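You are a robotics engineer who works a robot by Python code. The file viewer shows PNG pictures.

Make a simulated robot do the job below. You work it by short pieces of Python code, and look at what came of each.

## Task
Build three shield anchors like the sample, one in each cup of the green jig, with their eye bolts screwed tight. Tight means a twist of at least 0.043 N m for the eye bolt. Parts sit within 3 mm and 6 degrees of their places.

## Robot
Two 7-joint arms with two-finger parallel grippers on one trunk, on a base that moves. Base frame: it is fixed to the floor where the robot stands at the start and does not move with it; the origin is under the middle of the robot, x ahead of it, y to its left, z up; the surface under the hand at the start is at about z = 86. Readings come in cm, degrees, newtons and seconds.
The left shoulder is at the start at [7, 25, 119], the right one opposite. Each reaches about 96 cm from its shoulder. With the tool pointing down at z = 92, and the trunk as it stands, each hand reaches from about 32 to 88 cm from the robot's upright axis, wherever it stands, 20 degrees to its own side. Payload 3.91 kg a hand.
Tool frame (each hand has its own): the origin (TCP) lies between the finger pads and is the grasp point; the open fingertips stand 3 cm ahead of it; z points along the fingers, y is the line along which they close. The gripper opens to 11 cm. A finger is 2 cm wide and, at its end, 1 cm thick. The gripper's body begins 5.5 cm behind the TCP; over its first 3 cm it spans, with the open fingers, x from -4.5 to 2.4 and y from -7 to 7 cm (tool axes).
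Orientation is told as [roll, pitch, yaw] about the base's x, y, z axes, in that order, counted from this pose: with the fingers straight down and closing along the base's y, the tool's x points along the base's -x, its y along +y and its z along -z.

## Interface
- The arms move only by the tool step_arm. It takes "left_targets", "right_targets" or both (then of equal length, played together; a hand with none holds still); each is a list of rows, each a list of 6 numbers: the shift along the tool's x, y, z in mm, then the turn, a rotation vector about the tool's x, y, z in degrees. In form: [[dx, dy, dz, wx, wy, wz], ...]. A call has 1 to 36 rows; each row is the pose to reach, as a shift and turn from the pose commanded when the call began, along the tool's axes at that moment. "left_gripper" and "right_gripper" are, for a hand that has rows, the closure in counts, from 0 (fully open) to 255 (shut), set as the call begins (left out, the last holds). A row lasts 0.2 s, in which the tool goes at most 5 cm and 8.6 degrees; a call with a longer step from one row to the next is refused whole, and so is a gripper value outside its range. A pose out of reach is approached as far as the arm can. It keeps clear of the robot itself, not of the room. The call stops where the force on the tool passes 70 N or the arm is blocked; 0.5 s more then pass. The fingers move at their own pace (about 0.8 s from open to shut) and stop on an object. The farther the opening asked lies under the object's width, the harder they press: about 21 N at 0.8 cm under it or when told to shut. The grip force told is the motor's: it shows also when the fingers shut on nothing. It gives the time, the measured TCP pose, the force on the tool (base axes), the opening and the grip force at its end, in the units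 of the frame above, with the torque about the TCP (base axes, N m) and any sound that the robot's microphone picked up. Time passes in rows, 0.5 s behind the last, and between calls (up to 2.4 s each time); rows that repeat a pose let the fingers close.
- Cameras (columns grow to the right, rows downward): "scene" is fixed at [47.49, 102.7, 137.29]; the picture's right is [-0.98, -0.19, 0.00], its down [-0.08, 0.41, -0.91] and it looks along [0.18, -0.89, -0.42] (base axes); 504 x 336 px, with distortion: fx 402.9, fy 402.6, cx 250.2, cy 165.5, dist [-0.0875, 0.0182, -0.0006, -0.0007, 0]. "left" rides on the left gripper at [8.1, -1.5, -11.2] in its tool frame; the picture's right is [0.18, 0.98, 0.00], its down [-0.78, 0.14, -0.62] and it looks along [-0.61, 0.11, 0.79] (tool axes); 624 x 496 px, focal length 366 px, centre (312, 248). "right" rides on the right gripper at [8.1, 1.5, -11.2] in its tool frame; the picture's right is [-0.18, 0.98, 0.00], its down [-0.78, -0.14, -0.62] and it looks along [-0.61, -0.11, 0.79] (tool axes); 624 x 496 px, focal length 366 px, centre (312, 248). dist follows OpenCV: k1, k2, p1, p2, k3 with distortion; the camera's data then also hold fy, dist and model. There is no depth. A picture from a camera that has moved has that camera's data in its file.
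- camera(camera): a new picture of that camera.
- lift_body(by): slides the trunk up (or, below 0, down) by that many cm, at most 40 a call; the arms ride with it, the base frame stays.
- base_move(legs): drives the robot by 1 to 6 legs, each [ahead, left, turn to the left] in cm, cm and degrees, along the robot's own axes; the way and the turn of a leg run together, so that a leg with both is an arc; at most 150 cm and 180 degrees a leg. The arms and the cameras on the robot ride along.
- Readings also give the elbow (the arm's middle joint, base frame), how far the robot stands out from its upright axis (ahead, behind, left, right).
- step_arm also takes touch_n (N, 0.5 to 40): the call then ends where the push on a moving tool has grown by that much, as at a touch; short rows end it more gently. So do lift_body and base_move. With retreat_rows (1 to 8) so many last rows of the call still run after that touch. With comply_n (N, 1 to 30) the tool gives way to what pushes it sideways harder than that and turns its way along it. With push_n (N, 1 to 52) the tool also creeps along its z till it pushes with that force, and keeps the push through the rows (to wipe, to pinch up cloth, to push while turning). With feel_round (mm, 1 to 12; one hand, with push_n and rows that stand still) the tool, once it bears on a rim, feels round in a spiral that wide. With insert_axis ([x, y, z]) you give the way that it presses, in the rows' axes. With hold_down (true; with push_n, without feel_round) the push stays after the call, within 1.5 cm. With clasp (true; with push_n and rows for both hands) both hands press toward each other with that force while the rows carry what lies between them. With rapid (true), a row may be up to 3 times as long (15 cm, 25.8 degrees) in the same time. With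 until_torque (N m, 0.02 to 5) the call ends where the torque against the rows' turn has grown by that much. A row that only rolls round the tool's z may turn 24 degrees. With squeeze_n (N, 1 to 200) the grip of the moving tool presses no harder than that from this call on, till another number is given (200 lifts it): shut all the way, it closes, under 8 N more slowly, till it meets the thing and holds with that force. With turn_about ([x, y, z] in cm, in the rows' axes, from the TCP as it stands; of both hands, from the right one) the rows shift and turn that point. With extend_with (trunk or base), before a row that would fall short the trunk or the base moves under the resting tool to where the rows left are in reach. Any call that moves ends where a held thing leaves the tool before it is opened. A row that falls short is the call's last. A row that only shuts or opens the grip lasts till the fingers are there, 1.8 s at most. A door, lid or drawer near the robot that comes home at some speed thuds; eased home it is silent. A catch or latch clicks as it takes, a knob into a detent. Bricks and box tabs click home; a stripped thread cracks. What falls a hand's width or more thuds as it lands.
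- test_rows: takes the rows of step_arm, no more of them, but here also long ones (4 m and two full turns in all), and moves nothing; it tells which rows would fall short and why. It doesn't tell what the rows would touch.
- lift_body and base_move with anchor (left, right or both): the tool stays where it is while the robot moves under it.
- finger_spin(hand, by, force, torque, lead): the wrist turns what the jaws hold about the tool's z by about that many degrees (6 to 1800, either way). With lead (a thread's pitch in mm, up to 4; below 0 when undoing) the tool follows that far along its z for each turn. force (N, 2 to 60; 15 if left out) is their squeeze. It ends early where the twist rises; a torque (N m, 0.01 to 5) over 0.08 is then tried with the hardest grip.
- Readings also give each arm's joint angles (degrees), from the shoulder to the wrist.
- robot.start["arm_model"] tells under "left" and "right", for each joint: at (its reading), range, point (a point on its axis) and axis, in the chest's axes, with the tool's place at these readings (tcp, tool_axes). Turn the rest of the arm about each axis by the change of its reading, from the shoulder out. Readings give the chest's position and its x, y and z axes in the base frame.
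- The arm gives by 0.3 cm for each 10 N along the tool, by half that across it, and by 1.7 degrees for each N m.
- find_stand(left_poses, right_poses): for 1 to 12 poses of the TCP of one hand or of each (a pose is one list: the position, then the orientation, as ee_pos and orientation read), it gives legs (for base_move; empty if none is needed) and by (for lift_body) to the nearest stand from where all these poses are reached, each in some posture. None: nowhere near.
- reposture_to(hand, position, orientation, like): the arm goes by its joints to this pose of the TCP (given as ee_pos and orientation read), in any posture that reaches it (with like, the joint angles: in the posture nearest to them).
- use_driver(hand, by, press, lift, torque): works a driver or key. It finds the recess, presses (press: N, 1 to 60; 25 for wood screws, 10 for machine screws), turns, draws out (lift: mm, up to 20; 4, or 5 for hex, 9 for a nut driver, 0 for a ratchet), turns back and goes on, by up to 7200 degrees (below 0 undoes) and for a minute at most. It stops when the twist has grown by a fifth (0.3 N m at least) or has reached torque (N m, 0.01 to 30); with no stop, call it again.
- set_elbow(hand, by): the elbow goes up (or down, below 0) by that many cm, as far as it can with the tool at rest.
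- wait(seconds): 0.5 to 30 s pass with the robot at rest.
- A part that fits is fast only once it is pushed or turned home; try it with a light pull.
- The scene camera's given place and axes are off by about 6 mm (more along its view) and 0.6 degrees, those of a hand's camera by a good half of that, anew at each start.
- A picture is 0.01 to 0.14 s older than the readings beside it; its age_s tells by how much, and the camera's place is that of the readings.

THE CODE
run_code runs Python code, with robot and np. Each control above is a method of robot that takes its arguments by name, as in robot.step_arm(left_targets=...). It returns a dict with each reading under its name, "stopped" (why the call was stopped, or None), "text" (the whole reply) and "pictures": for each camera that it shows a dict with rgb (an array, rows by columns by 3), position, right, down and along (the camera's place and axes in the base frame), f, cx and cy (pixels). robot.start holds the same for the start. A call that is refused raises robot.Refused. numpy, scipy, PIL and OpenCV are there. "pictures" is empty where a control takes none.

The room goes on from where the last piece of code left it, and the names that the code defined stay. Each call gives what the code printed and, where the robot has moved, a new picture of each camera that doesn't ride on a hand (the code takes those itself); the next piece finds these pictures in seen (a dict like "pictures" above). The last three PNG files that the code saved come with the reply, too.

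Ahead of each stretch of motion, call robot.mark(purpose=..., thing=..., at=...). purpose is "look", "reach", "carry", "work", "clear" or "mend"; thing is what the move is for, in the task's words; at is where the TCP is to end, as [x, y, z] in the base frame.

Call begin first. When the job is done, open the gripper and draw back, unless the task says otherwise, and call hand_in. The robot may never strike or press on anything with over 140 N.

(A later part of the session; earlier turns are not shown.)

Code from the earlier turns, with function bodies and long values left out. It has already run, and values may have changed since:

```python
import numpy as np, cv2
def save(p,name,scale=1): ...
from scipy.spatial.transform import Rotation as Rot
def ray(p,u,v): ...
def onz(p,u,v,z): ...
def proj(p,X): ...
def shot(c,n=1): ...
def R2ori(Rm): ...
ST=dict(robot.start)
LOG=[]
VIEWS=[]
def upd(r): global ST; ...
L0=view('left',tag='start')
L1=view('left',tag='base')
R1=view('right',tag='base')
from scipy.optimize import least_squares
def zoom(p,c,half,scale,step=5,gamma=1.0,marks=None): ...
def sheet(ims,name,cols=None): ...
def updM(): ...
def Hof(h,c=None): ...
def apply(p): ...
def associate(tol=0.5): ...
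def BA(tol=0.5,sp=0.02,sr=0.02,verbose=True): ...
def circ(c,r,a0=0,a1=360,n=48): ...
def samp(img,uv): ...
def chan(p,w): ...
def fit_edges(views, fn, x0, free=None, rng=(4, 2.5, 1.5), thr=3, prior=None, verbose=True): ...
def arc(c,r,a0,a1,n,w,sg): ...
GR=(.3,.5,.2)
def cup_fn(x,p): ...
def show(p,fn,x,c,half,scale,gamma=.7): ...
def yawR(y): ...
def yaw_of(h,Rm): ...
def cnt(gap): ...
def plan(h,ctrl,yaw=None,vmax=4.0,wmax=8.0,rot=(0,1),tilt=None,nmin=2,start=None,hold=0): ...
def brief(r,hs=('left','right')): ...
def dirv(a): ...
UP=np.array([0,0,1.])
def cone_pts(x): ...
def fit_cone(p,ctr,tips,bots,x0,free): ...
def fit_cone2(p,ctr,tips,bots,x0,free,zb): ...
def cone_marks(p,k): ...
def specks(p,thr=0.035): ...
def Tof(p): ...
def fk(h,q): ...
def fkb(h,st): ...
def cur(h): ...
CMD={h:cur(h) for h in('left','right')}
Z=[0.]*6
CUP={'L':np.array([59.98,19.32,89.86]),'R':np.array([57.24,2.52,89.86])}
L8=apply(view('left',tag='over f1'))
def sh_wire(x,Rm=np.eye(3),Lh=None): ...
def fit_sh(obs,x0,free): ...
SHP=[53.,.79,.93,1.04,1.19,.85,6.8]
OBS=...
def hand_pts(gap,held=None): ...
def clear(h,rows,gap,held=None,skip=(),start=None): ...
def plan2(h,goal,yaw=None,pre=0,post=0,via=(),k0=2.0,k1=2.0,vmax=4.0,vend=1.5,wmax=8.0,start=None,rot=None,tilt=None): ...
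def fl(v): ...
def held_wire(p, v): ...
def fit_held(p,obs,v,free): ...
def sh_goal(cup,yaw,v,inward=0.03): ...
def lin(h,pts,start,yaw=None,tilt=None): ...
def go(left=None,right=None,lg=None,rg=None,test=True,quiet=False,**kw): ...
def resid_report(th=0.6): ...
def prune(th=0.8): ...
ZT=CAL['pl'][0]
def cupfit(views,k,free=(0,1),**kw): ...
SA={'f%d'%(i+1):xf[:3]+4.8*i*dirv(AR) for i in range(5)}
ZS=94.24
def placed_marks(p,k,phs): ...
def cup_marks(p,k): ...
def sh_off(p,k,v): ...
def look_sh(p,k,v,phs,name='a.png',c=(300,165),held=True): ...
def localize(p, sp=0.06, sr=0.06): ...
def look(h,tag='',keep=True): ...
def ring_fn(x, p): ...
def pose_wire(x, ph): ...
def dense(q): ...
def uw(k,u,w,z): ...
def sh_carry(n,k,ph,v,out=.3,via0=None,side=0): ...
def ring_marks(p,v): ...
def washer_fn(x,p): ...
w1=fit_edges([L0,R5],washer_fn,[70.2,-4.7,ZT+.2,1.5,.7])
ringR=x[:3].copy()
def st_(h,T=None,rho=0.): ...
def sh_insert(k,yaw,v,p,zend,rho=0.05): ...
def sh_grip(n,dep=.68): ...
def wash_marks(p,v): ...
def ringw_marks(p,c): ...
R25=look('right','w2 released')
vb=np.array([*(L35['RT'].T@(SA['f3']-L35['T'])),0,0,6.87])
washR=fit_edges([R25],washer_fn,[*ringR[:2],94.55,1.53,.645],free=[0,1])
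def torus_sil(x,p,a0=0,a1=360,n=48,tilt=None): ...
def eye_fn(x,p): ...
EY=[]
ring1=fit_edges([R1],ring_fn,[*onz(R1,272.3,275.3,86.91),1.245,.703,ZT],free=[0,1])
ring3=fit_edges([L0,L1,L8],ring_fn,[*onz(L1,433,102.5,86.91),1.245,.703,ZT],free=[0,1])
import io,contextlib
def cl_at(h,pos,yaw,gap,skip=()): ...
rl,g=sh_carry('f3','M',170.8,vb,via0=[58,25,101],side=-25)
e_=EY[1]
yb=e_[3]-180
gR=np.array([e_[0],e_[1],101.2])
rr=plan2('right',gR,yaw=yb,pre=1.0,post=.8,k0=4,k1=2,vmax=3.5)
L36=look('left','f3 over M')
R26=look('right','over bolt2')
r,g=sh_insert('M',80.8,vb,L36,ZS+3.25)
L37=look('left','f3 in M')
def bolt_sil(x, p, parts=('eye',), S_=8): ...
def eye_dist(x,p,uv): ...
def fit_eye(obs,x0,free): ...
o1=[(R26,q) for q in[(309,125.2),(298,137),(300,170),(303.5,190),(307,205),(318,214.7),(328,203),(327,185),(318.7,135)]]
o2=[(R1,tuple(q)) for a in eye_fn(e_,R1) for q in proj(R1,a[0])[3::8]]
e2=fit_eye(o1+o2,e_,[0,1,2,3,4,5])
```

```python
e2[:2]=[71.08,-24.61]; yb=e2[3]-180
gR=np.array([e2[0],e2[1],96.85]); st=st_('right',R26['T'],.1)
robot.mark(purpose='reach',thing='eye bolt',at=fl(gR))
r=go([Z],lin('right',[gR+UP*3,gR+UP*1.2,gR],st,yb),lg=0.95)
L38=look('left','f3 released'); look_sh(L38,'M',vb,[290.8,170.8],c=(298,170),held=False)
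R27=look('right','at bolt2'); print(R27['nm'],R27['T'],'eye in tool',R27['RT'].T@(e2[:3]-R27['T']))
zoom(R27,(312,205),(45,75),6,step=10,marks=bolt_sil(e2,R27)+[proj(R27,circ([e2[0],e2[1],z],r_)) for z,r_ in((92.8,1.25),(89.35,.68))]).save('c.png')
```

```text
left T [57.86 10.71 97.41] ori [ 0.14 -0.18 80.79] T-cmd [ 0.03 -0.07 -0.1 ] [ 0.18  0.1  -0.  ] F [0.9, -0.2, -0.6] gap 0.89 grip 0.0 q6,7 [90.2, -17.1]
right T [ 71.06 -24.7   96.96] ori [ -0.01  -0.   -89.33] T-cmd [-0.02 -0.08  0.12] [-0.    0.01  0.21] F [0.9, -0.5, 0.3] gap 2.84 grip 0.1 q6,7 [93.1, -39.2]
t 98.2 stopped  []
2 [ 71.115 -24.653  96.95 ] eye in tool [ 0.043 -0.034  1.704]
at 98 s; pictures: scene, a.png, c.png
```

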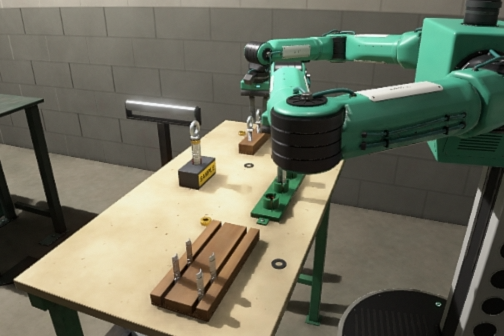

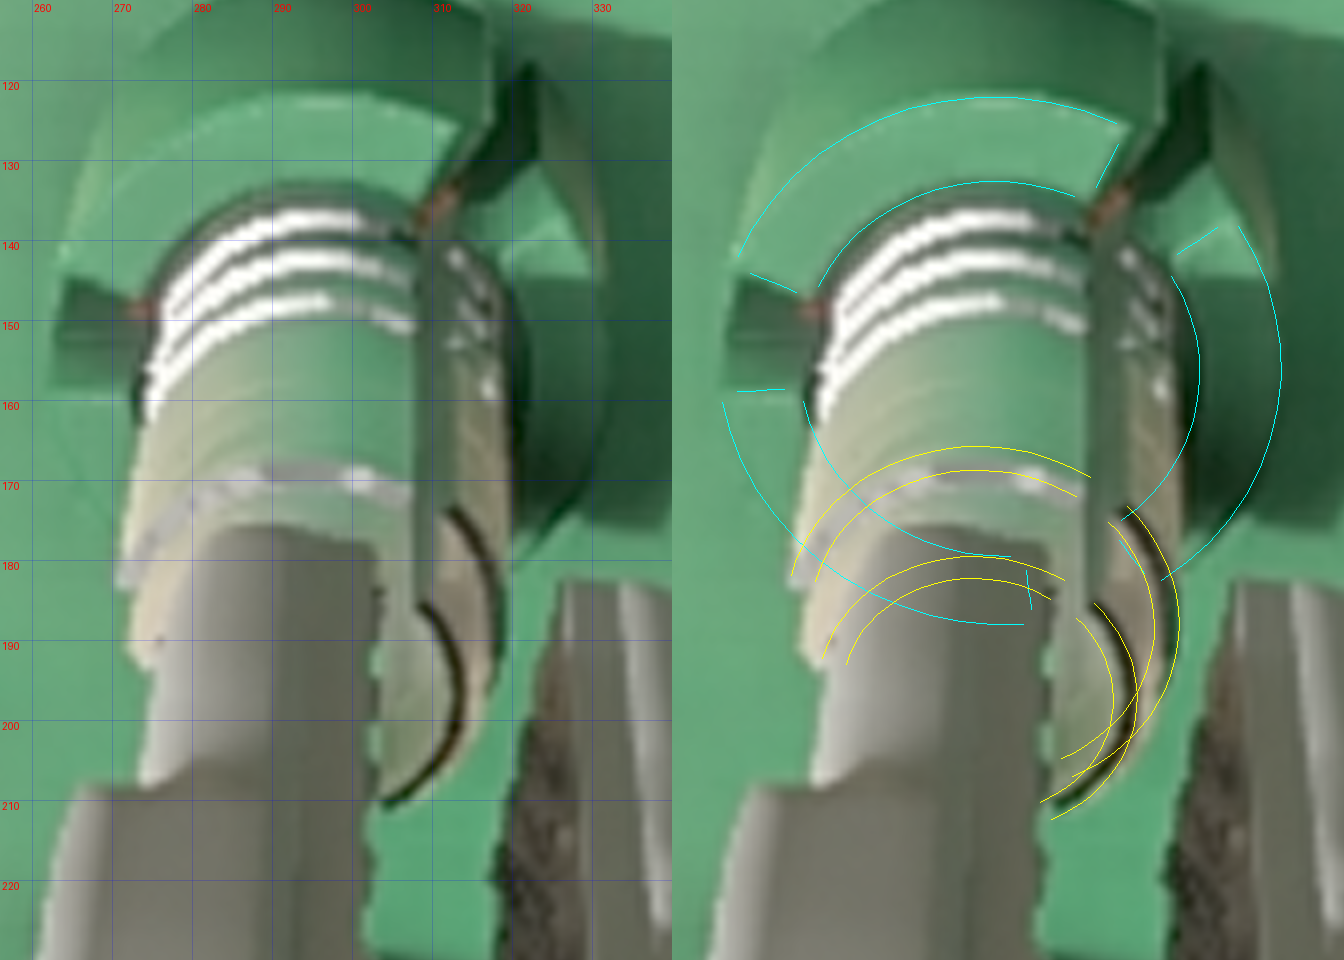

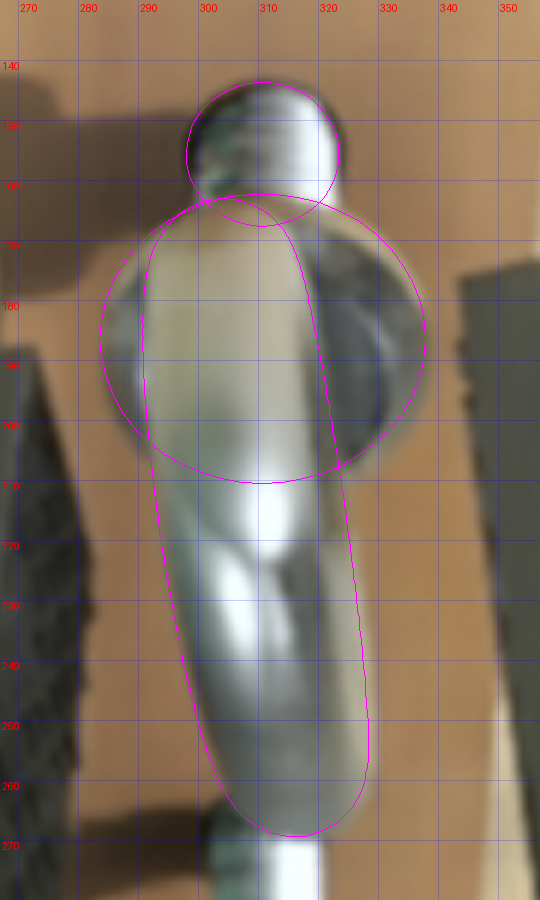

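```python
r=go(right=[[0,0,1.2,0,0,0]],rg=0,squeeze_n=15)
R28=look('right','bolt2 held'); ve=R28['RT'].T@(e2[:3]-R28['T']); print('eye in tool',ve)
for k in [k for k in OBS if k.startswith('bolt2')]: OBS.pop(k)
BHELD=[(x_,y_,z_) for x_ in(-.6,.6) for y_ in(-.6,.6) for z_ in(6,8,10.7)]+[(x_,0,1.6) for x_ in(-2.2,2.2)]
tw=(washR[:3]+ringR)/2; gR=np.array([tw[0],tw[1],94.65+.7+10.6])
rr=plan2('right',gR,yaw=50,pre=3.6,post=.8,k0=6,k1=1.5,vmax=3.5); assert clear('right',rr,1,BHELD,skip=('brack',))>.3
gL=sh_grip('b3'); rl=plan2('left',gL,yaw=80.8,pre=.8,post=1.6,k0=1.5,k1=1.5,vend=1.0); assert clear('left',rl,2.0,skip=('b3','inM'))>1
print(len(rr),len(rl))
robot.mark(purpose='carry',thing='eye bolt',at=fl(gR))
r=go(rl,rr,lg=2.0)
L39=look('left','at b3'); print('shield in tool',L39['RT'].T@(SA['b3']-L39['T']),L39['nm'])
R29=look('right','bolt2 over R'); print(R29['nm'],R29['T'])
def washw_marks(p,c): return [(proj(p,q),(255,255,0,255)) for q in(circ(c,1.52),circ(c,.65))]
def eye_w(p,ve): return [*(p['T']+p['RT']@ve),R2ori(p['RT'])[2],1.69,.48,*Rot.from_matrix(p['RT']@yawR(R2ori(p['RT'])[2]).T).as_rotvec(degrees=True)[:2]]
sheet([zoom(R28,(312,195),(45,90),5,step=10,marks=bolt_sil(eye_w(R28,ve),R28)),zoom(R29,(312,185),(45,100),5,step=10,marks=bolt_sil(eye_w(R29,ve),R29)),zoom(R29,(312,135),(35,45),9,gamma=.8,marks=washw_marks(R29,washR[:3])+cup_marks(R29,'R'))],'a.png')
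Sx=shot('scene',3); sheet([zoom(Sx,(290,145),(22,38),12),zoom(L39,(310,180),(30,45),8,gamma=.8,marks=[proj(L39,w) for w in sh_wire([*SA['b3'],170.8,*SHP])])],'b.png')
```

```text
right T [ 71.13 -24.6   96.76] ori [ -0.2   -0.05 -89.28] T-cmd [0.06 0.04 0.  ] [-0.05  0.19  0.24] F [1.4, 0.2, 0.9] gap 0.94 grip 14.3 q6,7 [93.0, -39.3]
t 99.2 stopped  []
eye in tool [-0.012 -0.041  1.486]
right clear [('inR', 0.5), ('bolt1_0', 2.5), ('bolt1_c', 2.8)]
left clear [('f4', 2.8), ('b4', 3.0), ('srack42', 4.4)]
21 13
left T [71.16 44.67 95.89] ori [ 0.07 -0.01 80.78] T-cmd [-0.09 -0.02  0.08] [ 0.03  0.07 -0.02] F [-0.1, 0.3, 0.7] gap 2.0 grip 0.1 q6,7 [87.1, -71.8]
right T [ 57.5    2.24 106.03] ori [-0.25 -0.08 49.69] T-cmd [ 0.04 -0.14  0.08] [-0.1  -0.24 -0.31] F [-0.3, -0.4, -1.0] gap 0.94 grip 12.7 q6,7 [98.4, -138.2]
t 104.6 stopped  []
shield in tool [-0.079 -0.847  2.384] 8
9 [ 57.462   2.279 106.003]
at 105 s; pictures: scene, a.png, b.png
```

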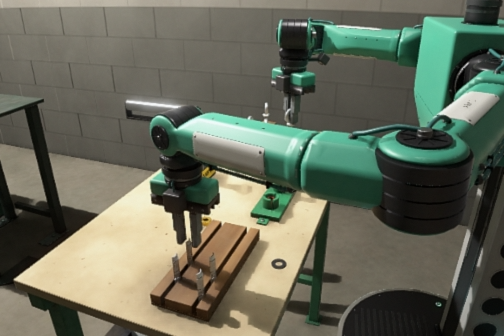

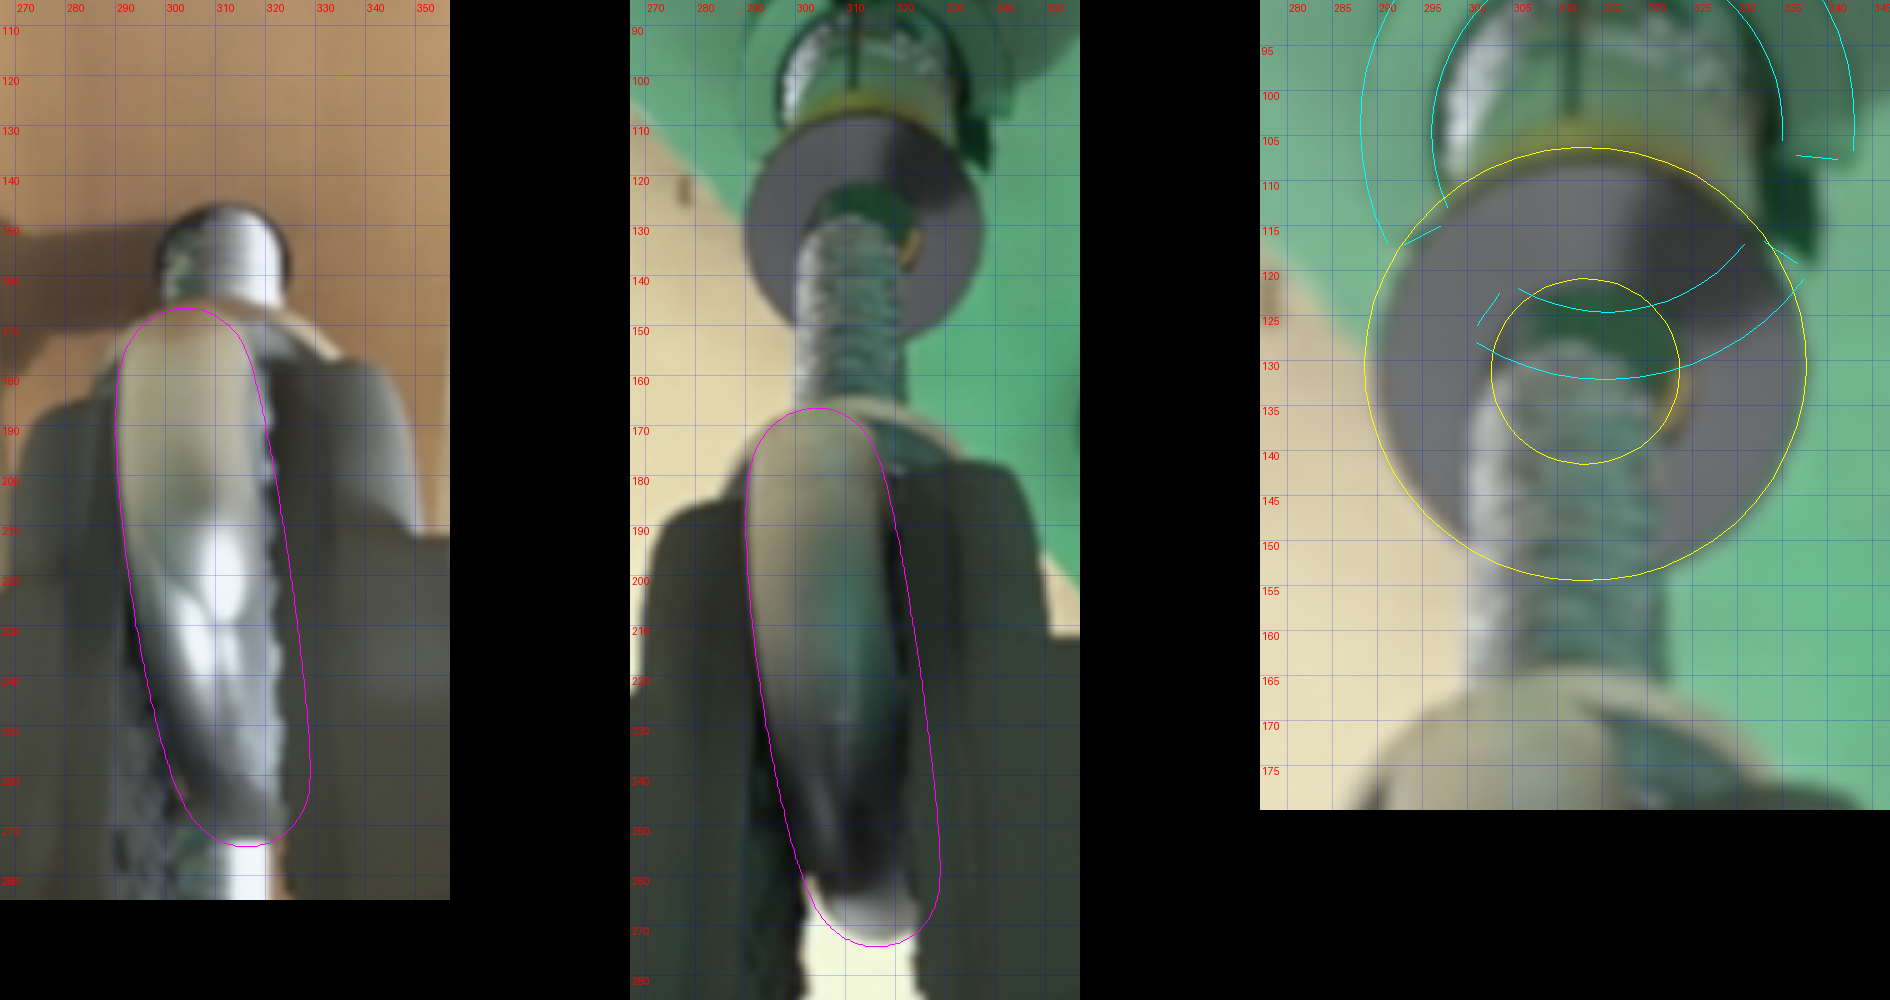

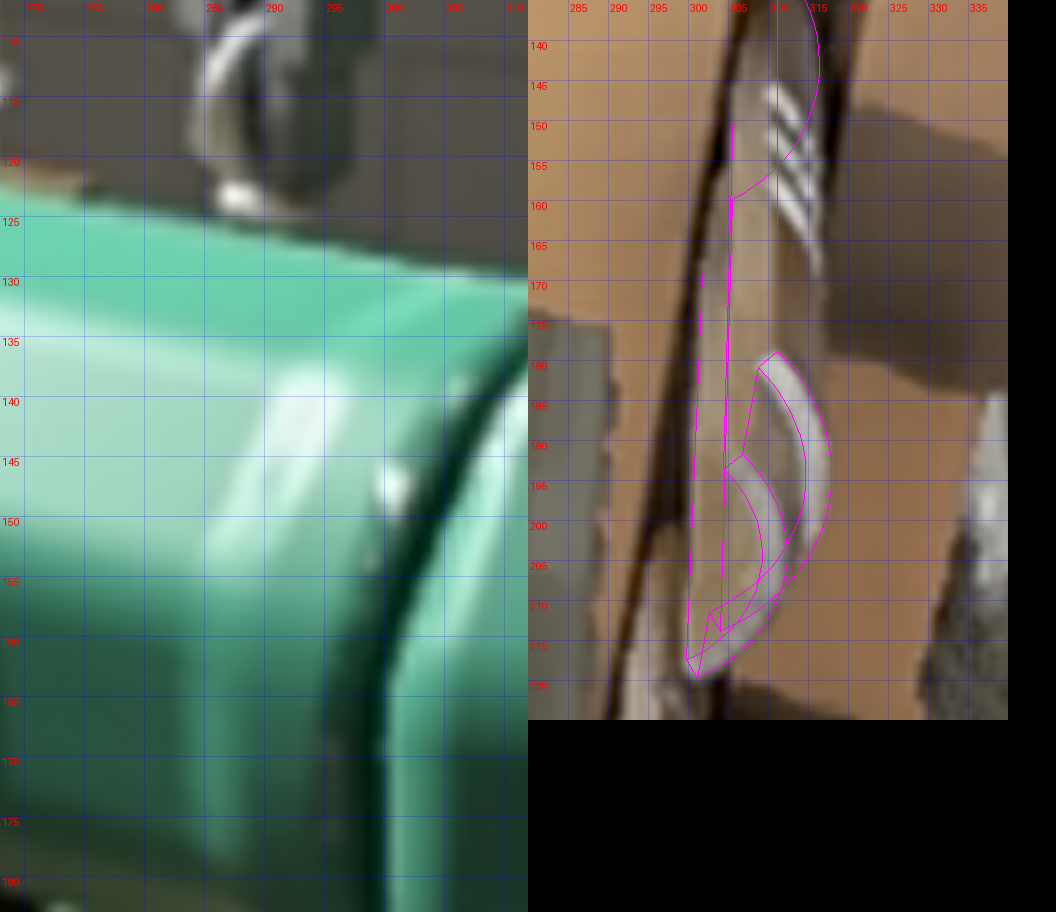

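```python
def tip_res(z,p,pts,ax=(0,0)):
    c=p['T']+p['RT']@np.array([ax[0],z[0],z[1]]); q=proj(p,circ(c,z[2],n=400)); return [np.linalg.norm(q-a,axis=1).min() for a in pts]
s=least_squares(lambda z:tip_res([z[0],z[1],.59],R29,[(311,127.6),(304,130.5),(317.5,130.5),(300.7,137),(320.6,137)],(ve[0],0)),[-.04,10.4]); print(s.x,s.fun)
vt=np.array([ve[0],s.x[0],s.x[1]]); tip=R29['T']+R29['RT']@vt; print('tip',tip)
wv=fit_edges([R25,R29],washer_fn,washR,free=[0,1,2]); wv2=fit_edges([R29],lambda x,p:washer_fn(x,p),wv,free=[0,1]); print(wv2[:3]-tip, wv2[:3]-CUP['R'])
zoom(R29,(312,135),(35,45),9,gamma=.8,marks=[proj(R29,circ(tip,.59))]+washw_marks(R29,wv2[:3])).save('a.png')
print(ST['right_ft_torque'],[l['right_ft_torque'] for l in LOG[-12:]])
```

```text
[-0.044 10.318] [0.148 0.175 0.122 0.099 0.065]
tip [57.543  2.254 95.684]
fit [57.488  2.429 94.583  1.53   0.645] n 88 med 0.32
fit [57.484  2.439 94.583  1.53   0.645] n 40 med 0.37
[-0.059  0.185 -1.101] [ 0.212 -0.029  4.722]
[0.03, 0.0, -0.02] [[0.01, 0.03, -0.03], [0.02, -0.02, 0.04], [-0.02, -0.09, -0.04], [0.03, -0.08, -0.02], [0.02, -0.02, 0.01], [0.01, -0.01, -0.01], [-0.01, -0.04, -0.03], [-0.02, 0.01, 0.02], [0.03, 0.01, 0.0], [-0.01, 0.02, 0.01], [-0.03, -0.03, 0.04], [0.03, 0.0, -0.02]]
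at 105 s; pictures: a.png
```

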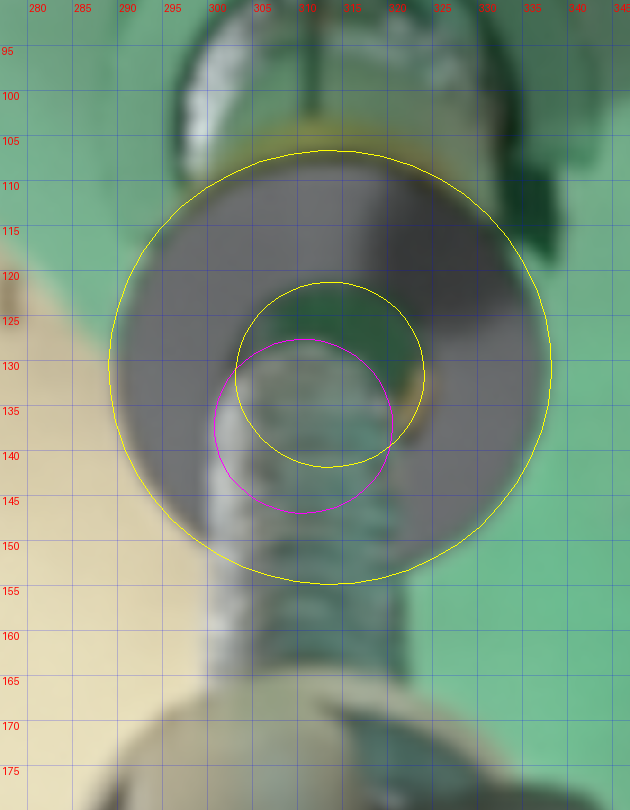

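```python
tw=np.array([57.46,2.42,0]); g=tw-yawR(50)@[vt[0],vt[1],0]+UP*(94.68+.3+vt[2])
robot.mark(purpose='carry',thing='eye bolt',at=fl(g))
r=go(right=lin('right',[g+UP*.3,g],st_('right',R29['T'],.2),50))
R30=look('right','bolt2 near'); tip=R30['T']+R30['RT']@vt
w_=fit_edges([R30],washer_fn,wv,free=[0,1]); print('tip',tip,'washer-tip',w_[:3]-tip)
zoom(R30,(312,135),(35,35),9,gamma=.8,marks=[proj(R30,circ(tip,.59))]+washw_marks(R30,w_[:3])).save('a.png')
```

```text
right T [ 57.3    2.54 105.34] ori [-0.16  0.04 50.14] T-cmd [-0.12  0.09  0.05] [-0.13 -0.1   0.14] F [0.4, 0.1, -1.7] gap 0.94 grip 12.6 q6,7 [98.0, -138.5]
t 105.3 stopped  []
fit [57.472  2.458 94.583  1.53   0.645] n 41 med 0.36
tip [57.451  2.451 94.985] washer-tip [ 0.021  0.007 -0.401]
at 105 s; pictures: scene, a.png
```

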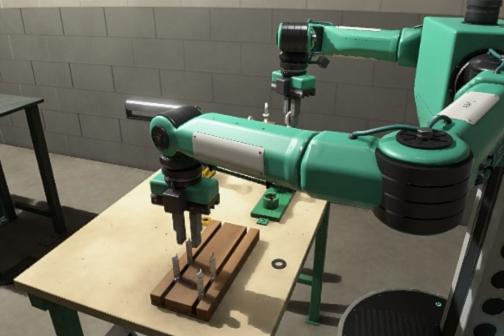

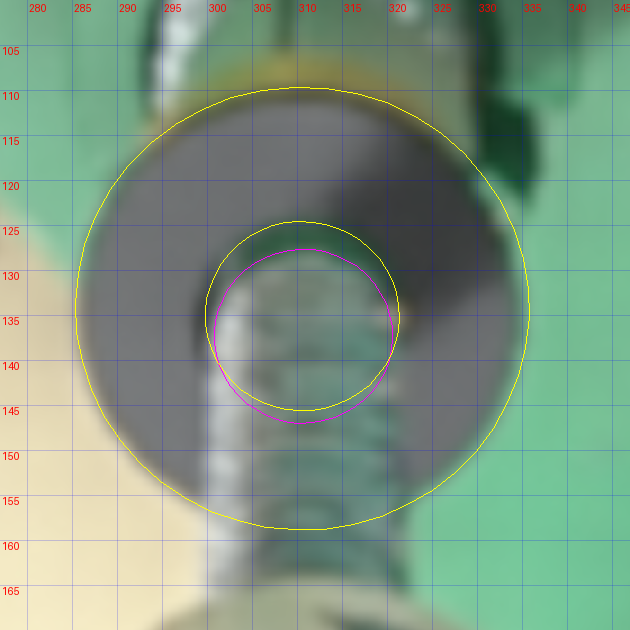

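```python
t0,Rs=CMD['right']; dxy=(CUP['R']-tip)*[1,1,0]; print(dxy)
zs=np.arange(.4,6.7,.45); pts=[t0-UP*z+dxy*np.clip((z-1.2)/2.5,0,1) for z in zs]
robot.mark(purpose='carry',thing='eye bolt',at=fl(pts[-1]))
r=go(right=lin('right',pts,CMD['right']),touch_n=3)
R31=look('right','bolt2 in'); tip=R31['T']+R31['RT']@vt; print('tip',tip,tip-CUP['R'],r['right_ft_torque'])
sheet([zoom(R31,(312,165),(45,65),7,gamma=.8,step=10,marks=cup_marks(R31,'R')+bolt_sil(eye_w(R31,ve),R31))],'a.png')
```

```text
[-0.179  0.018 -0.   ]
right T [57.25  2.54 99.52] ori [-0.18 -0.02 50.2 ] T-cmd [0.04 0.05 0.46] [-0.09 -0.14  0.19] F [0.5, -0.3, -0.4] gap 0.94 grip 12.6 q6,7 [94.3, -138.6]
t 108.8 stopped stopped in row 14 (right hand): the force on the tool changed by as much as was asked; the []
tip [57.307  2.46  89.146] [ 0.035 -0.009 -0.715] [-0.02, 0.01, 0.03]
at 109 s; pictures: scene, a.png
```

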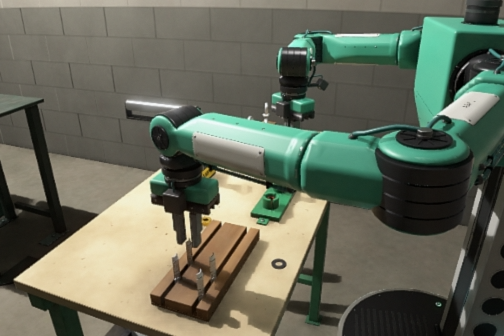

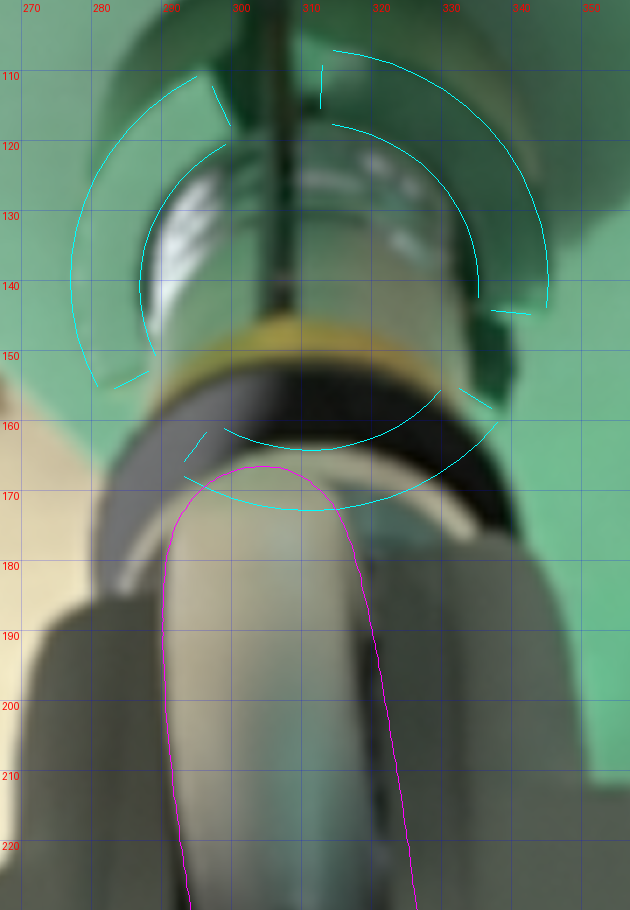

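```python
def roll(deg,step=23.):
    n=int(np.ceil(abs(deg)/step)); out=[]
    for a in np.arange(1,n+1)/n*deg:
        out.append([0,0,0,0,0,float(a)])
    return out
robot.mark(purpose='work',thing='eye bolt',at=fl(CMD['right'][0]))
rows=roll(300); print(robot.test_rows(right_targets=rows)['text'])
z0=R31['T'][2]
r=go(right=rows,push_n=4,until_torque=0.06)
print(r['text'])
R32=look('right','bolt2 turn1'); print('dz',R32['T'][2]-z0,R32['T'])
sheet([zoom(R32,(312,165),(45,65),7,gamma=.8,step=10,marks=cup_marks(R32,'R')+bolt_sil(eye_w(R32,ve),R32))],'a.png')
```

```text
every row is in reach
right T [57.24  2.55 99.35] ori [  0.11   0.03 109.74] T-cmd [ 0.02  0.05 -0.17] [-0.04  0.12 -0.3 ] F [-0.5, -0.6, 1.7] gap 0.94 grip 13.0 q6,7 [102.3, 160.8]
t 112.2 stopped  []
time: 112.2
left_ee_pos: [71.14, 44.71, 95.91]
left_orientation: [0.0, 0.0, 80.8]
left_force: [1.0, -0.1, 0.6]
left_ft_torque: [-0.01, -0.03, -0.01]
left_finger_gap: 2.0
left_grasp_force: 0.0
left_joint angles: [85.4, 63.0, -88.7, 90.2, -92.3, 87.0, -71.8]
left_elbow: [37.34, 59.54, 117.11]
right_ee_pos: [57.22, 2.61, 99.31]
right_orientation: [0.1, 0.1, 109.7]
right_force: [-0.5, -0.6, 1.7]
right_ft_torque: [-0.11, 0.03, 0.01]
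right_finger_gap: 0.94
right_grasp_force: 13.0
right_joint angles: [78.0, 15.5, -77.5, 108.4, -98.4, 102.3, 160.8]
right_elbow: [55.41, -33.98, 110.86]
right joints allow a turn about the tool's z of: [10.0, -330.0]
trunk travel left (down, up): [-62.2, 31.8]
robot x, y, heading: [10.18, -0.24, -0.1]
stands out: [67.0, 29.0, 66.9, 40.3]
chest position: [10.47, 0.19, 118.73]
chest axes: [[1.0, -0.0012, -0.0038], [0.0012, 1.0, -0.0015], [0.0038, 0.0015, 1.0]]
dz -0.13949569406388207 [57.26   2.525 99.325]
at 112 s; pictures: scene, a.png
```

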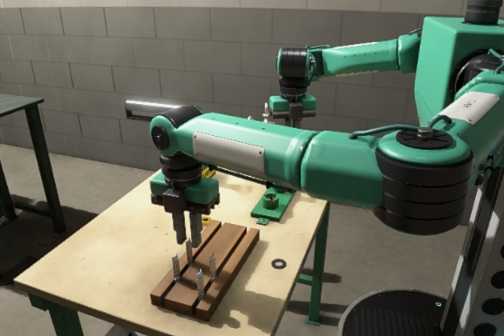

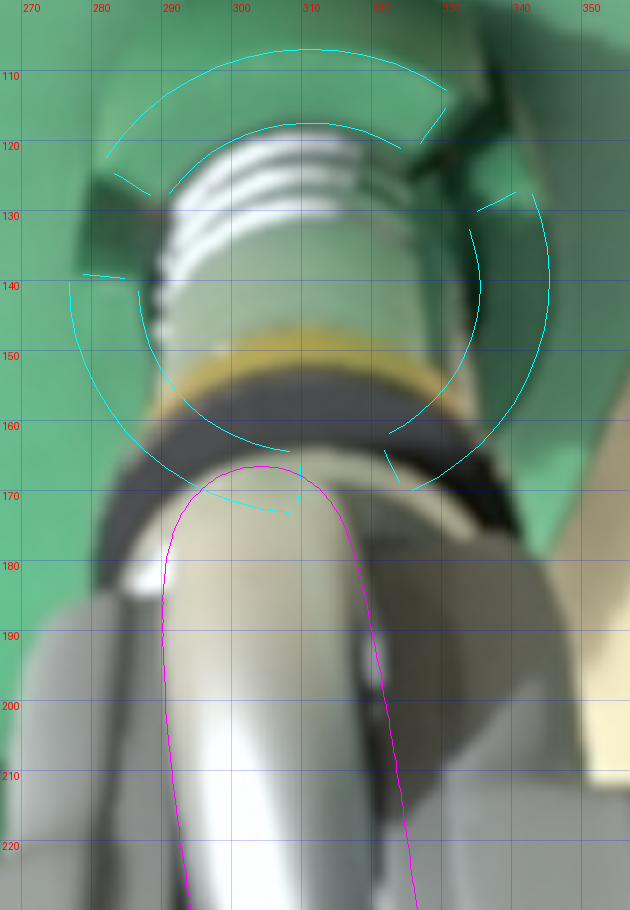

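```python
def stroke(h,step=23.,deg=180,tq=0.06,push=3,back=180,sq=15):
    t0=ST['time']; robot.mark(purpose='work',thing='eye bolt',at=fl(CMD[h][0]))
    rows=[Z,[0,0,0,0,0,-12.]]+[[0,0,0,0,0,-12+a[5]] for a in roll(-(back-12),24)]
    r=go(**{h:rows,h[0]+'g':5.3},quiet=True); t1=r['time']; gap=r[h+'_finger_gap']
    r=go(**{h:[Z]+roll(deg,step),h[0]+'g':0},squeeze_n=sq,push_n=push,until_torque=tq,quiet=True)
    p=look(h,'stroke'); print('stroke',round(t1-t0,1),round(r['time']-t1,1),'T',np.round(p['T'],2),'yaw',round(yaw_of(h,p['RT']),1),'F',r[h+'_force'],'tq',r[h+'_ft_torque'],'gap',gap,r[h+'_finger_gap'],'q7',r[h+'_joint angles'][6])
    return r,p
ims=[]
for i in range(2):
    r,p=stroke('right'); ims.append(zoom(p,(312,165),(40,55),6,gamma=.8,step=10,marks=cup_marks(p,'R')+bolt_sil(eye_w(p,ve),p)))
    if r['stopped']: break
sheet(ims,'a.png')
```

```text
stroke 2.5 4.2 T [57.26  2.52 99.14] yaw -250.2 F [0.5, -1.1, 2.8] tq [-0.17, -0.02, 0.03] gap 5.26 0.96 q7 161.2
stroke 2.5 4.2 T [57.29  2.5  99.  ] yaw -250.1 F [-0.1, 0.7, 2.5] tq [-0.05, 0.05, 0.04] gap 5.33 0.96 q7 160.9
at 126 s; pictures: scene, a.png
```

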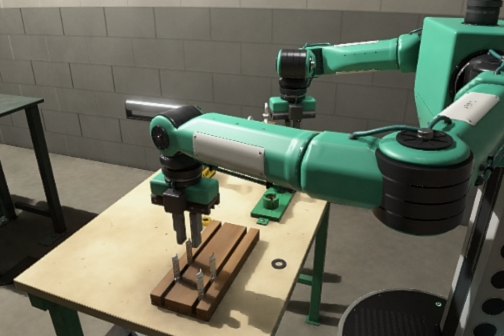

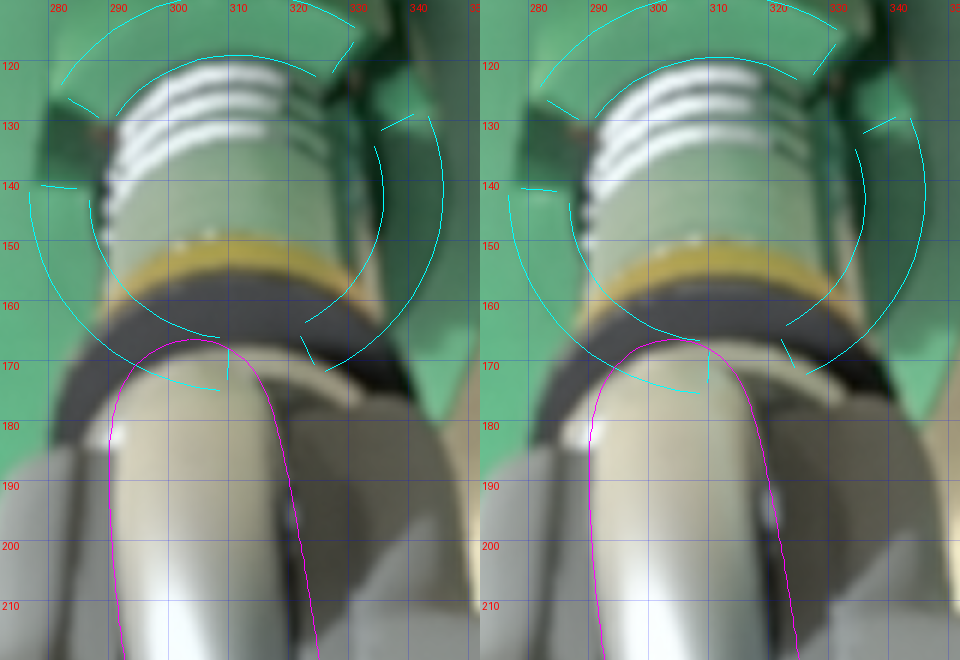

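```python
ps=[R31,R32,VIEWS[-2],VIEWS[-1]]
sheet([zoom(p,(312,210),(32,72),6,gamma=.7,step=10) for p in ps],'a.png')
def prof(p,u0,u1,v0,v1,w=GR):
    g=(np.asarray(p['rgb'])@np.array(w))[v0:v1,u0:u1].mean(1); return g
for p in ps:
    g=prof(p,313,317,255,285); d=np.diff(g); k=np.abs(d).argmax(); wt=np.abs(d[k-2:k+3]); far=255.5+(wt*np.arange(k-2,k+3)).sum()/wt.sum()
    g=prof(p,308,314,158,174); d=np.diff(g); k=d.argmax(); wt=np.clip(d[k-2:k+3],0,None); col=158.5+(wt*np.arange(k-2,k+3)).sum()/wt.sum()
    print(p['T'],p['nm'],'far',round(far,1),'collar',round(col,1))
```

```text
[57.24   2.491 99.465] 10 far 264.7 collar 163.8
[57.26   2.525 99.325] 11 far 273.4 collar 164.6
[57.264  2.516 99.139] 11 far 277.3 collar 168.1
[57.285  2.497 98.998] 10 far 277.0 collar 167.1
at 126 s; pictures: a.png
```

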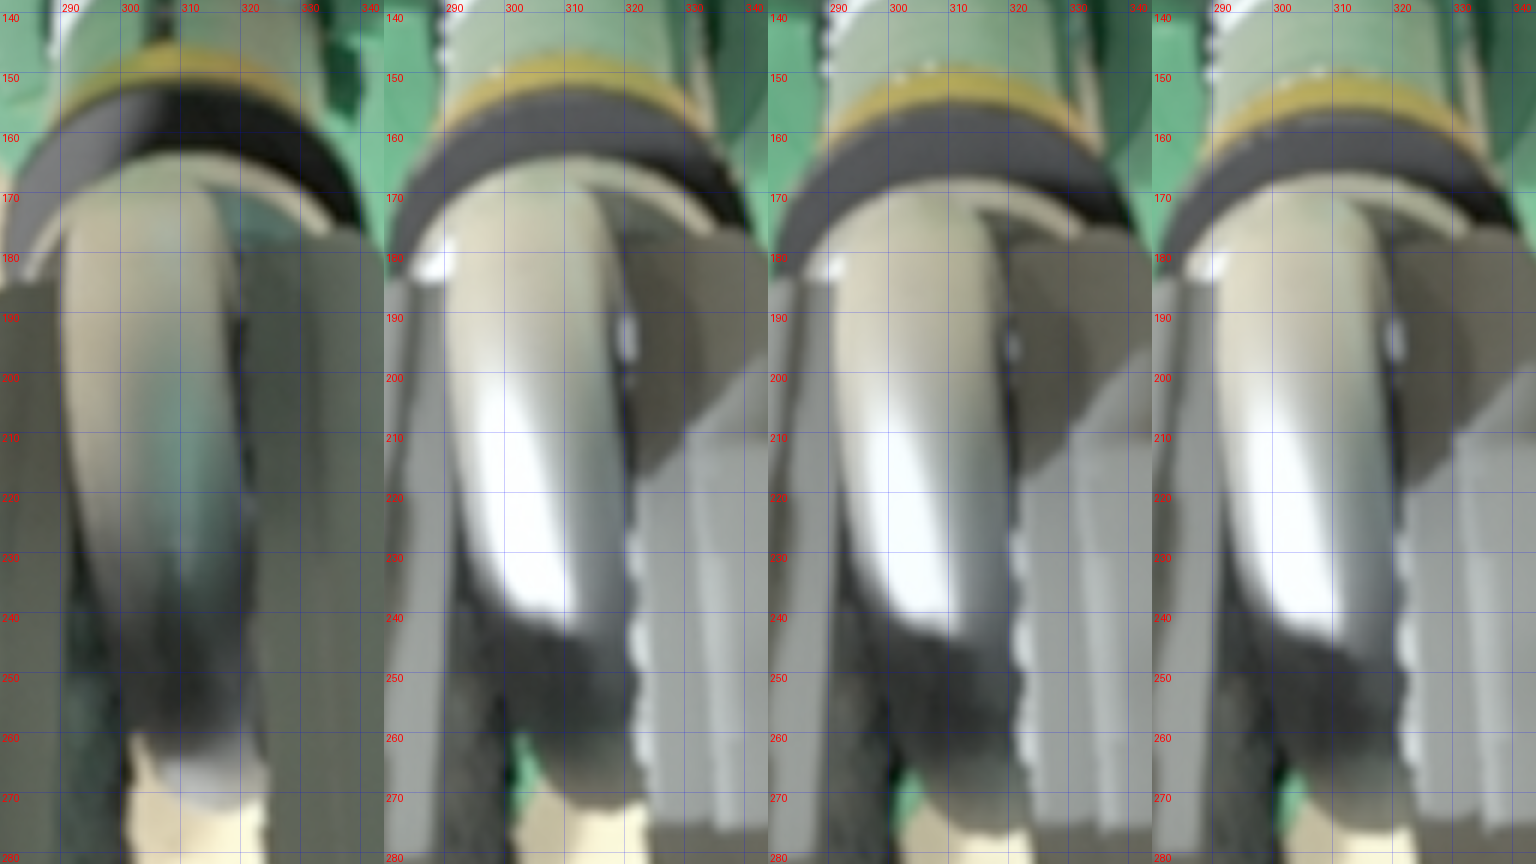

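```python
def edge_v(p,u0,u1,v0,v1,sign=1):
    g=prof(p,u0,u1,v0,v1); d=np.diff(g)*sign; k=int(np.clip(d.argmax(),2,len(d)-3)); wt=np.clip(d[k-2:k+3],0,None); return v0+.5+(wt*np.arange(k-2,k+3)).sum()/wt.sum()
def bolt_pred(p,v):
    x=eye_w(p,np.array(v)); a=np.radians(np.arange(0,360,2)); Rm=Rot.from_rotvec([x[6],x[7],0],degrees=True).as_matrix()
    Q=np.array(x[:3])+(1.69*(np.outer(np.cos(a),dirv(x[3]))+np.outer(np.sin(a),UP)))@Rm.T; dn=Q-p['position']; dn/=np.linalg.norm(dn,axis=1)[:,None]
    e=p['down']-(dn@p['down'])[:,None]*dn; e/=np.linalg.norm(e,axis=1)[:,None]
    far=proj(p,Q+.48*e)[:,1].max(); col=proj(p,circ(p['T']+p['RT']@(np.array(v)+[0,0,2.45]),1.25,n=200))[:,1].min(); return np.array([far,col])
BOFF=np.array([273.4,164.6])-bolt_pred(R32,ve); print(BOFF)
def bolt_z(p,u=(313,317)):
    m=np.array([edge_v(p,*u,262,290),edge_v(p,308,314,160,175)])
    s=least_squares(lambda z:bolt_pred(p,[z[0],ve[1],z[1]])+BOFF-m,[0,1.45],diff_step=None); c=p['T']+p['RT']@[s.x[0],0,s.x[1]]
    print('   edges',np.round(m,1),'eye in tool',np.round(s.x,2),'eye z',round(c[2],2)); return c[2]
for p in ps[1:]: bolt_z(p)
def stroke(h,step=23.,deg=180,tq=0.06,push=3,back=180,sq=15,up=0.5):
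    t0=ST['time']; robot.mark(purpose='work',thing='eye bolt',at=fl(CMD[h][0]))
    rows=[Z,[0,0,-up,0,0,-12.]]+[[0,0,-up,0,0,-12+a[5]] for a in roll(-(back-12),24)]
    r=go(**{h:rows,h[0]+'g':5.3},quiet=True); t1=r['time']; gap=r[h+'_finger_gap']
    r=go(**{h:[Z]+roll(deg,step),h[0]+'g':0},squeeze_n=sq,push_n=push,until_torque=tq,quiet=True)
    p=look(h,'stroke'); print('stroke',round(t1-t0,1),round(r['time']-t1,1),'T',np.round(p['T'],2),'yaw',round(yaw_of(h,p['RT']),1),'F',r[h+'_force'],'tq',r[h+'_ft_torque'],'gap',gap,r[h+'_finger_gap'],'q7',r[h+'_joint angles'][6])
    return r,p
ims=[]
for i in range(3):
    r,p=stroke('right'); bolt_z(p); ims.append(zoom(p,(312,210),(32,72),6,gamma=.7,step=10))
    if r['stopped']: break
sheet(ims,'a.png')
```

```text
[-0.991 -1.018]
   edges [273.4 164.6] eye in tool [-0.01  1.48] eye z 97.84
   edges [277.3 168.1] eye in tool [-0.13  1.38] eye z 97.76
   edges [277.  167.1] eye in tool [-0.04  1.3 ] eye z 97.69
stroke 2.5 4.0 T [57.26  2.57 98.95] yaw -250.2 F [-0.2, -2.2, 1.9] tq [-0.1, -0.03, 0.03] gap 5.36 0.93 q7 161.1
   edges [277.2 167.8] eye in tool [-0.11  1.37] eye z 97.58
stroke 2.7 4.3 T [57.27  2.51 98.81] yaw -250.2 F [0.5, -0.9, 2.5] tq [-0.09, -0.02, -0.03] gap 5.32 0.89 q7 160.8
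   edges [277.5 167.5] eye in tool [-0.06  1.3 ] eye z 97.51
stroke 2.5 3.8 T [57.28  2.54 98.7 ] yaw -250.1 F [0.8, -0.1, 2.8] tq [0.02, -0.04, 0.04] gap 5.26 0.96 q7 160.8
   edges [277.3 167.2] eye in tool [-0.04  1.29] eye z 97.41
at 145 s; pictures: scene, a.png
```

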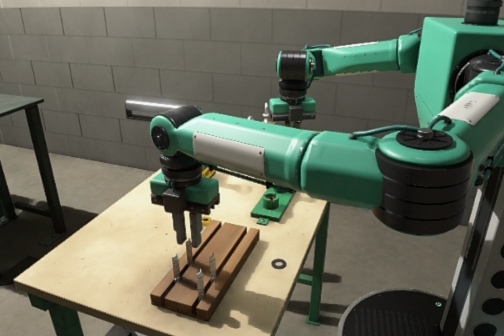

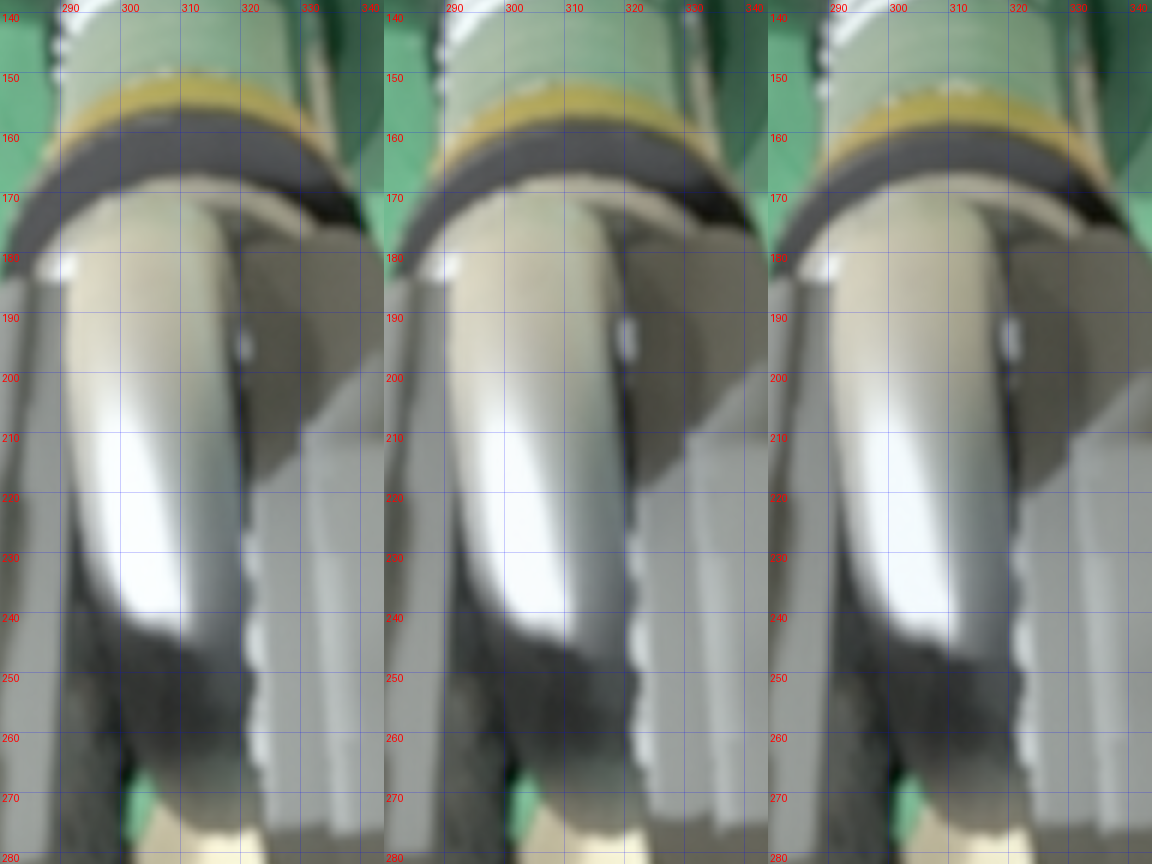

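```python
ims=[]
for i in range(2):
    r,p=stroke('right',step=10); 
    if not r['stopped']: bolt_z(p)
    ims.append(zoom(p,(312,200),(40,82),5,gamma=.7,step=10))
    if r['stopped']: print(r['text']); break
sheet(ims,'a.png')
```

```text
stroke 2.9 6.2 T [57.27  2.52 98.6 ] yaw -250.1 F [0.2, -0.3, 3.8] tq [0.04, 0.02, 0.01] gap 5.32 0.93 q7 160.6
   edges [278.1 167.7] eye in tool [-0.04  1.24] eye z 97.36
  CMD reset
t 160.4 stopped stopped in row 8 (right hand): the torque grew by the amount asked; the commanded pose is  []
stroke 2.7 3.2 T [57.31  2.54 98.58] yaw -124.7 F [-0.6, 0.7, -0.1] tq [0.04, -0.01, -0.04] gap 5.33 0.97 q7 35.9
time: 160.4
left_ee_pos: [71.14, 44.72, 95.89]
left_orientation: [0.1, 0.0, 80.8]
left_force: [-0.3, 0.0, 0.3]
left_ft_torque: [-0.02, -0.01, -0.01]
left_finger_gap: 2.0
left_grasp_force: 0.1
left_joint angles: [85.5, 63.0, -88.7, 90.3, -92.3, 87.2, -71.8]
left_elbow: [36.95, 59.73, 116.95]
right_ee_pos: [57.22, 2.47, 98.56]
right_orientation: [0.0, 0.0, -124.7]
right_force: [-0.6, 0.7, -0.1]
right_ft_torque: [0.04, -0.01, -0.04]
right_finger_gap: 0.97
right_grasp_force: 13.5
right_joint angles: [82.4, 16.4, -83.1, 108.4, -95.7, 96.7, 35.9]
right_elbow: [55.51, -34.69, 113.88]
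right joints allow a turn about the tool's z of: [140.0, -200.0]
trunk travel left (down, up): [-62.1, 31.9]
robot x, y, heading: [10.18, -0.24, -0.1]
stands out: [67.0, 29.0, 66.9, 40.5]
chest position: [10.45, 0.22, 118.65]
chest axes: [[1.0, -0.0011, -0.004], [0.0011, 1.0, -0.0016], [0.004, 0.0016, 1.0]]
stopped in row 8 (right hand): the torque grew by the amount asked; the commanded pose is now the measured one
at 160 s; pictures: scene, a.png
```

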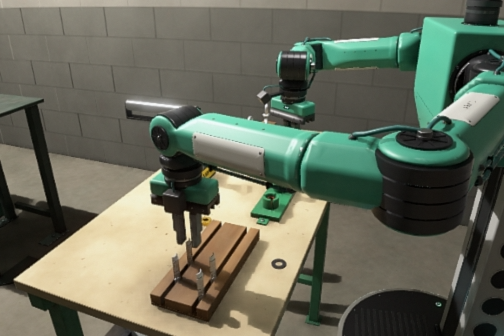

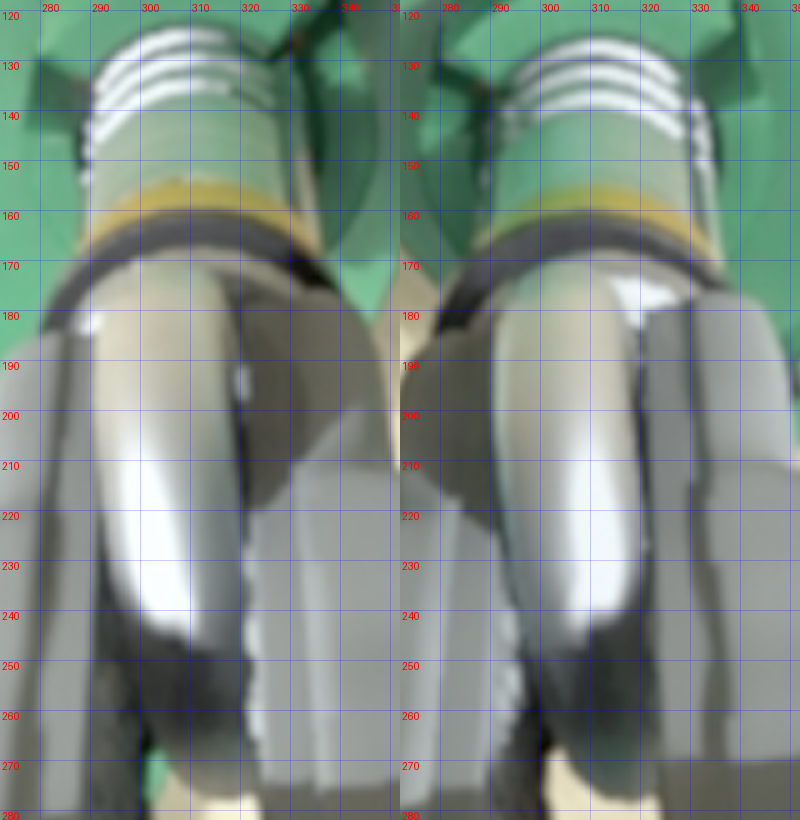

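```python
r=upd(robot.wait(seconds=1.0)); print([l for l in r['text'].split('\n') if 'right_f' in l or 'mean' in l])
y0=r['right_orientation'][2]
rows=roll(12,1.5)
robot.mark(purpose='work',thing='eye bolt',at=fl(CMD['right'][0]))
r=go(right=rows+[rows[-1]]*4,until_torque=0.065); print('turned',y0-r['right_orientation'][2]); print([l for l in r['text'].split('\n') if 'right_f' in l or 'mean' in l])
r=upd(robot.wait(seconds=1.0)); print([l for l in r['text'].split('\n') if 'right_f' in l or 'mean' in l])
p=look('right','snug'); sheet([zoom(VIEWS[-2],(312,200),(40,82),5,gamma=.7,step=10),zoom(p,(312,200),(40,82),5,gamma=.7,step=10)],'a.png')
```

```text
['left_mean force: [-0.02, -0.18, 0.05]', 'right_force: [0.1, 0.1, -0.5]', 'right_mean force: [-0.07, -0.35, -0.11]', 'right_ft_torque: [0.02, 0.01, 0.0]', 'right_finger_gap: 0.97']
  CMD reset
right T [57.3   2.55 98.62] ori [   0.17   -0.37 -131.76] T-cmd [0.05 0.05 0.03] [-0.32  0.17  4.9 ] F [-0.1, -0.3, -0.3] gap 0.97 grip 13.5 q6,7 [97.2, 42.9]
t 163.1 stopped stopped in row 7 (right hand): the torque grew by the amount asked; the commanded pose is  []
turned 7.099999999999994
['right_force: [-0.1, -0.3, -0.3]', 'right_ft_torque: [-0.01, 0.01, 0.01]', 'right_finger_gap: 0.97']
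['left_mean force: [0.04, 0.0, -0.18]', 'right_force: [0.4, 0.3, 0.1]', 'right_mean force: [0.11, -0.03, 0.15]', 'right_ft_torque: [0.02, 0.0, -0.02]', 'right_finger_gap: 0.97']
at 164 s; pictures: scene, a.png
```

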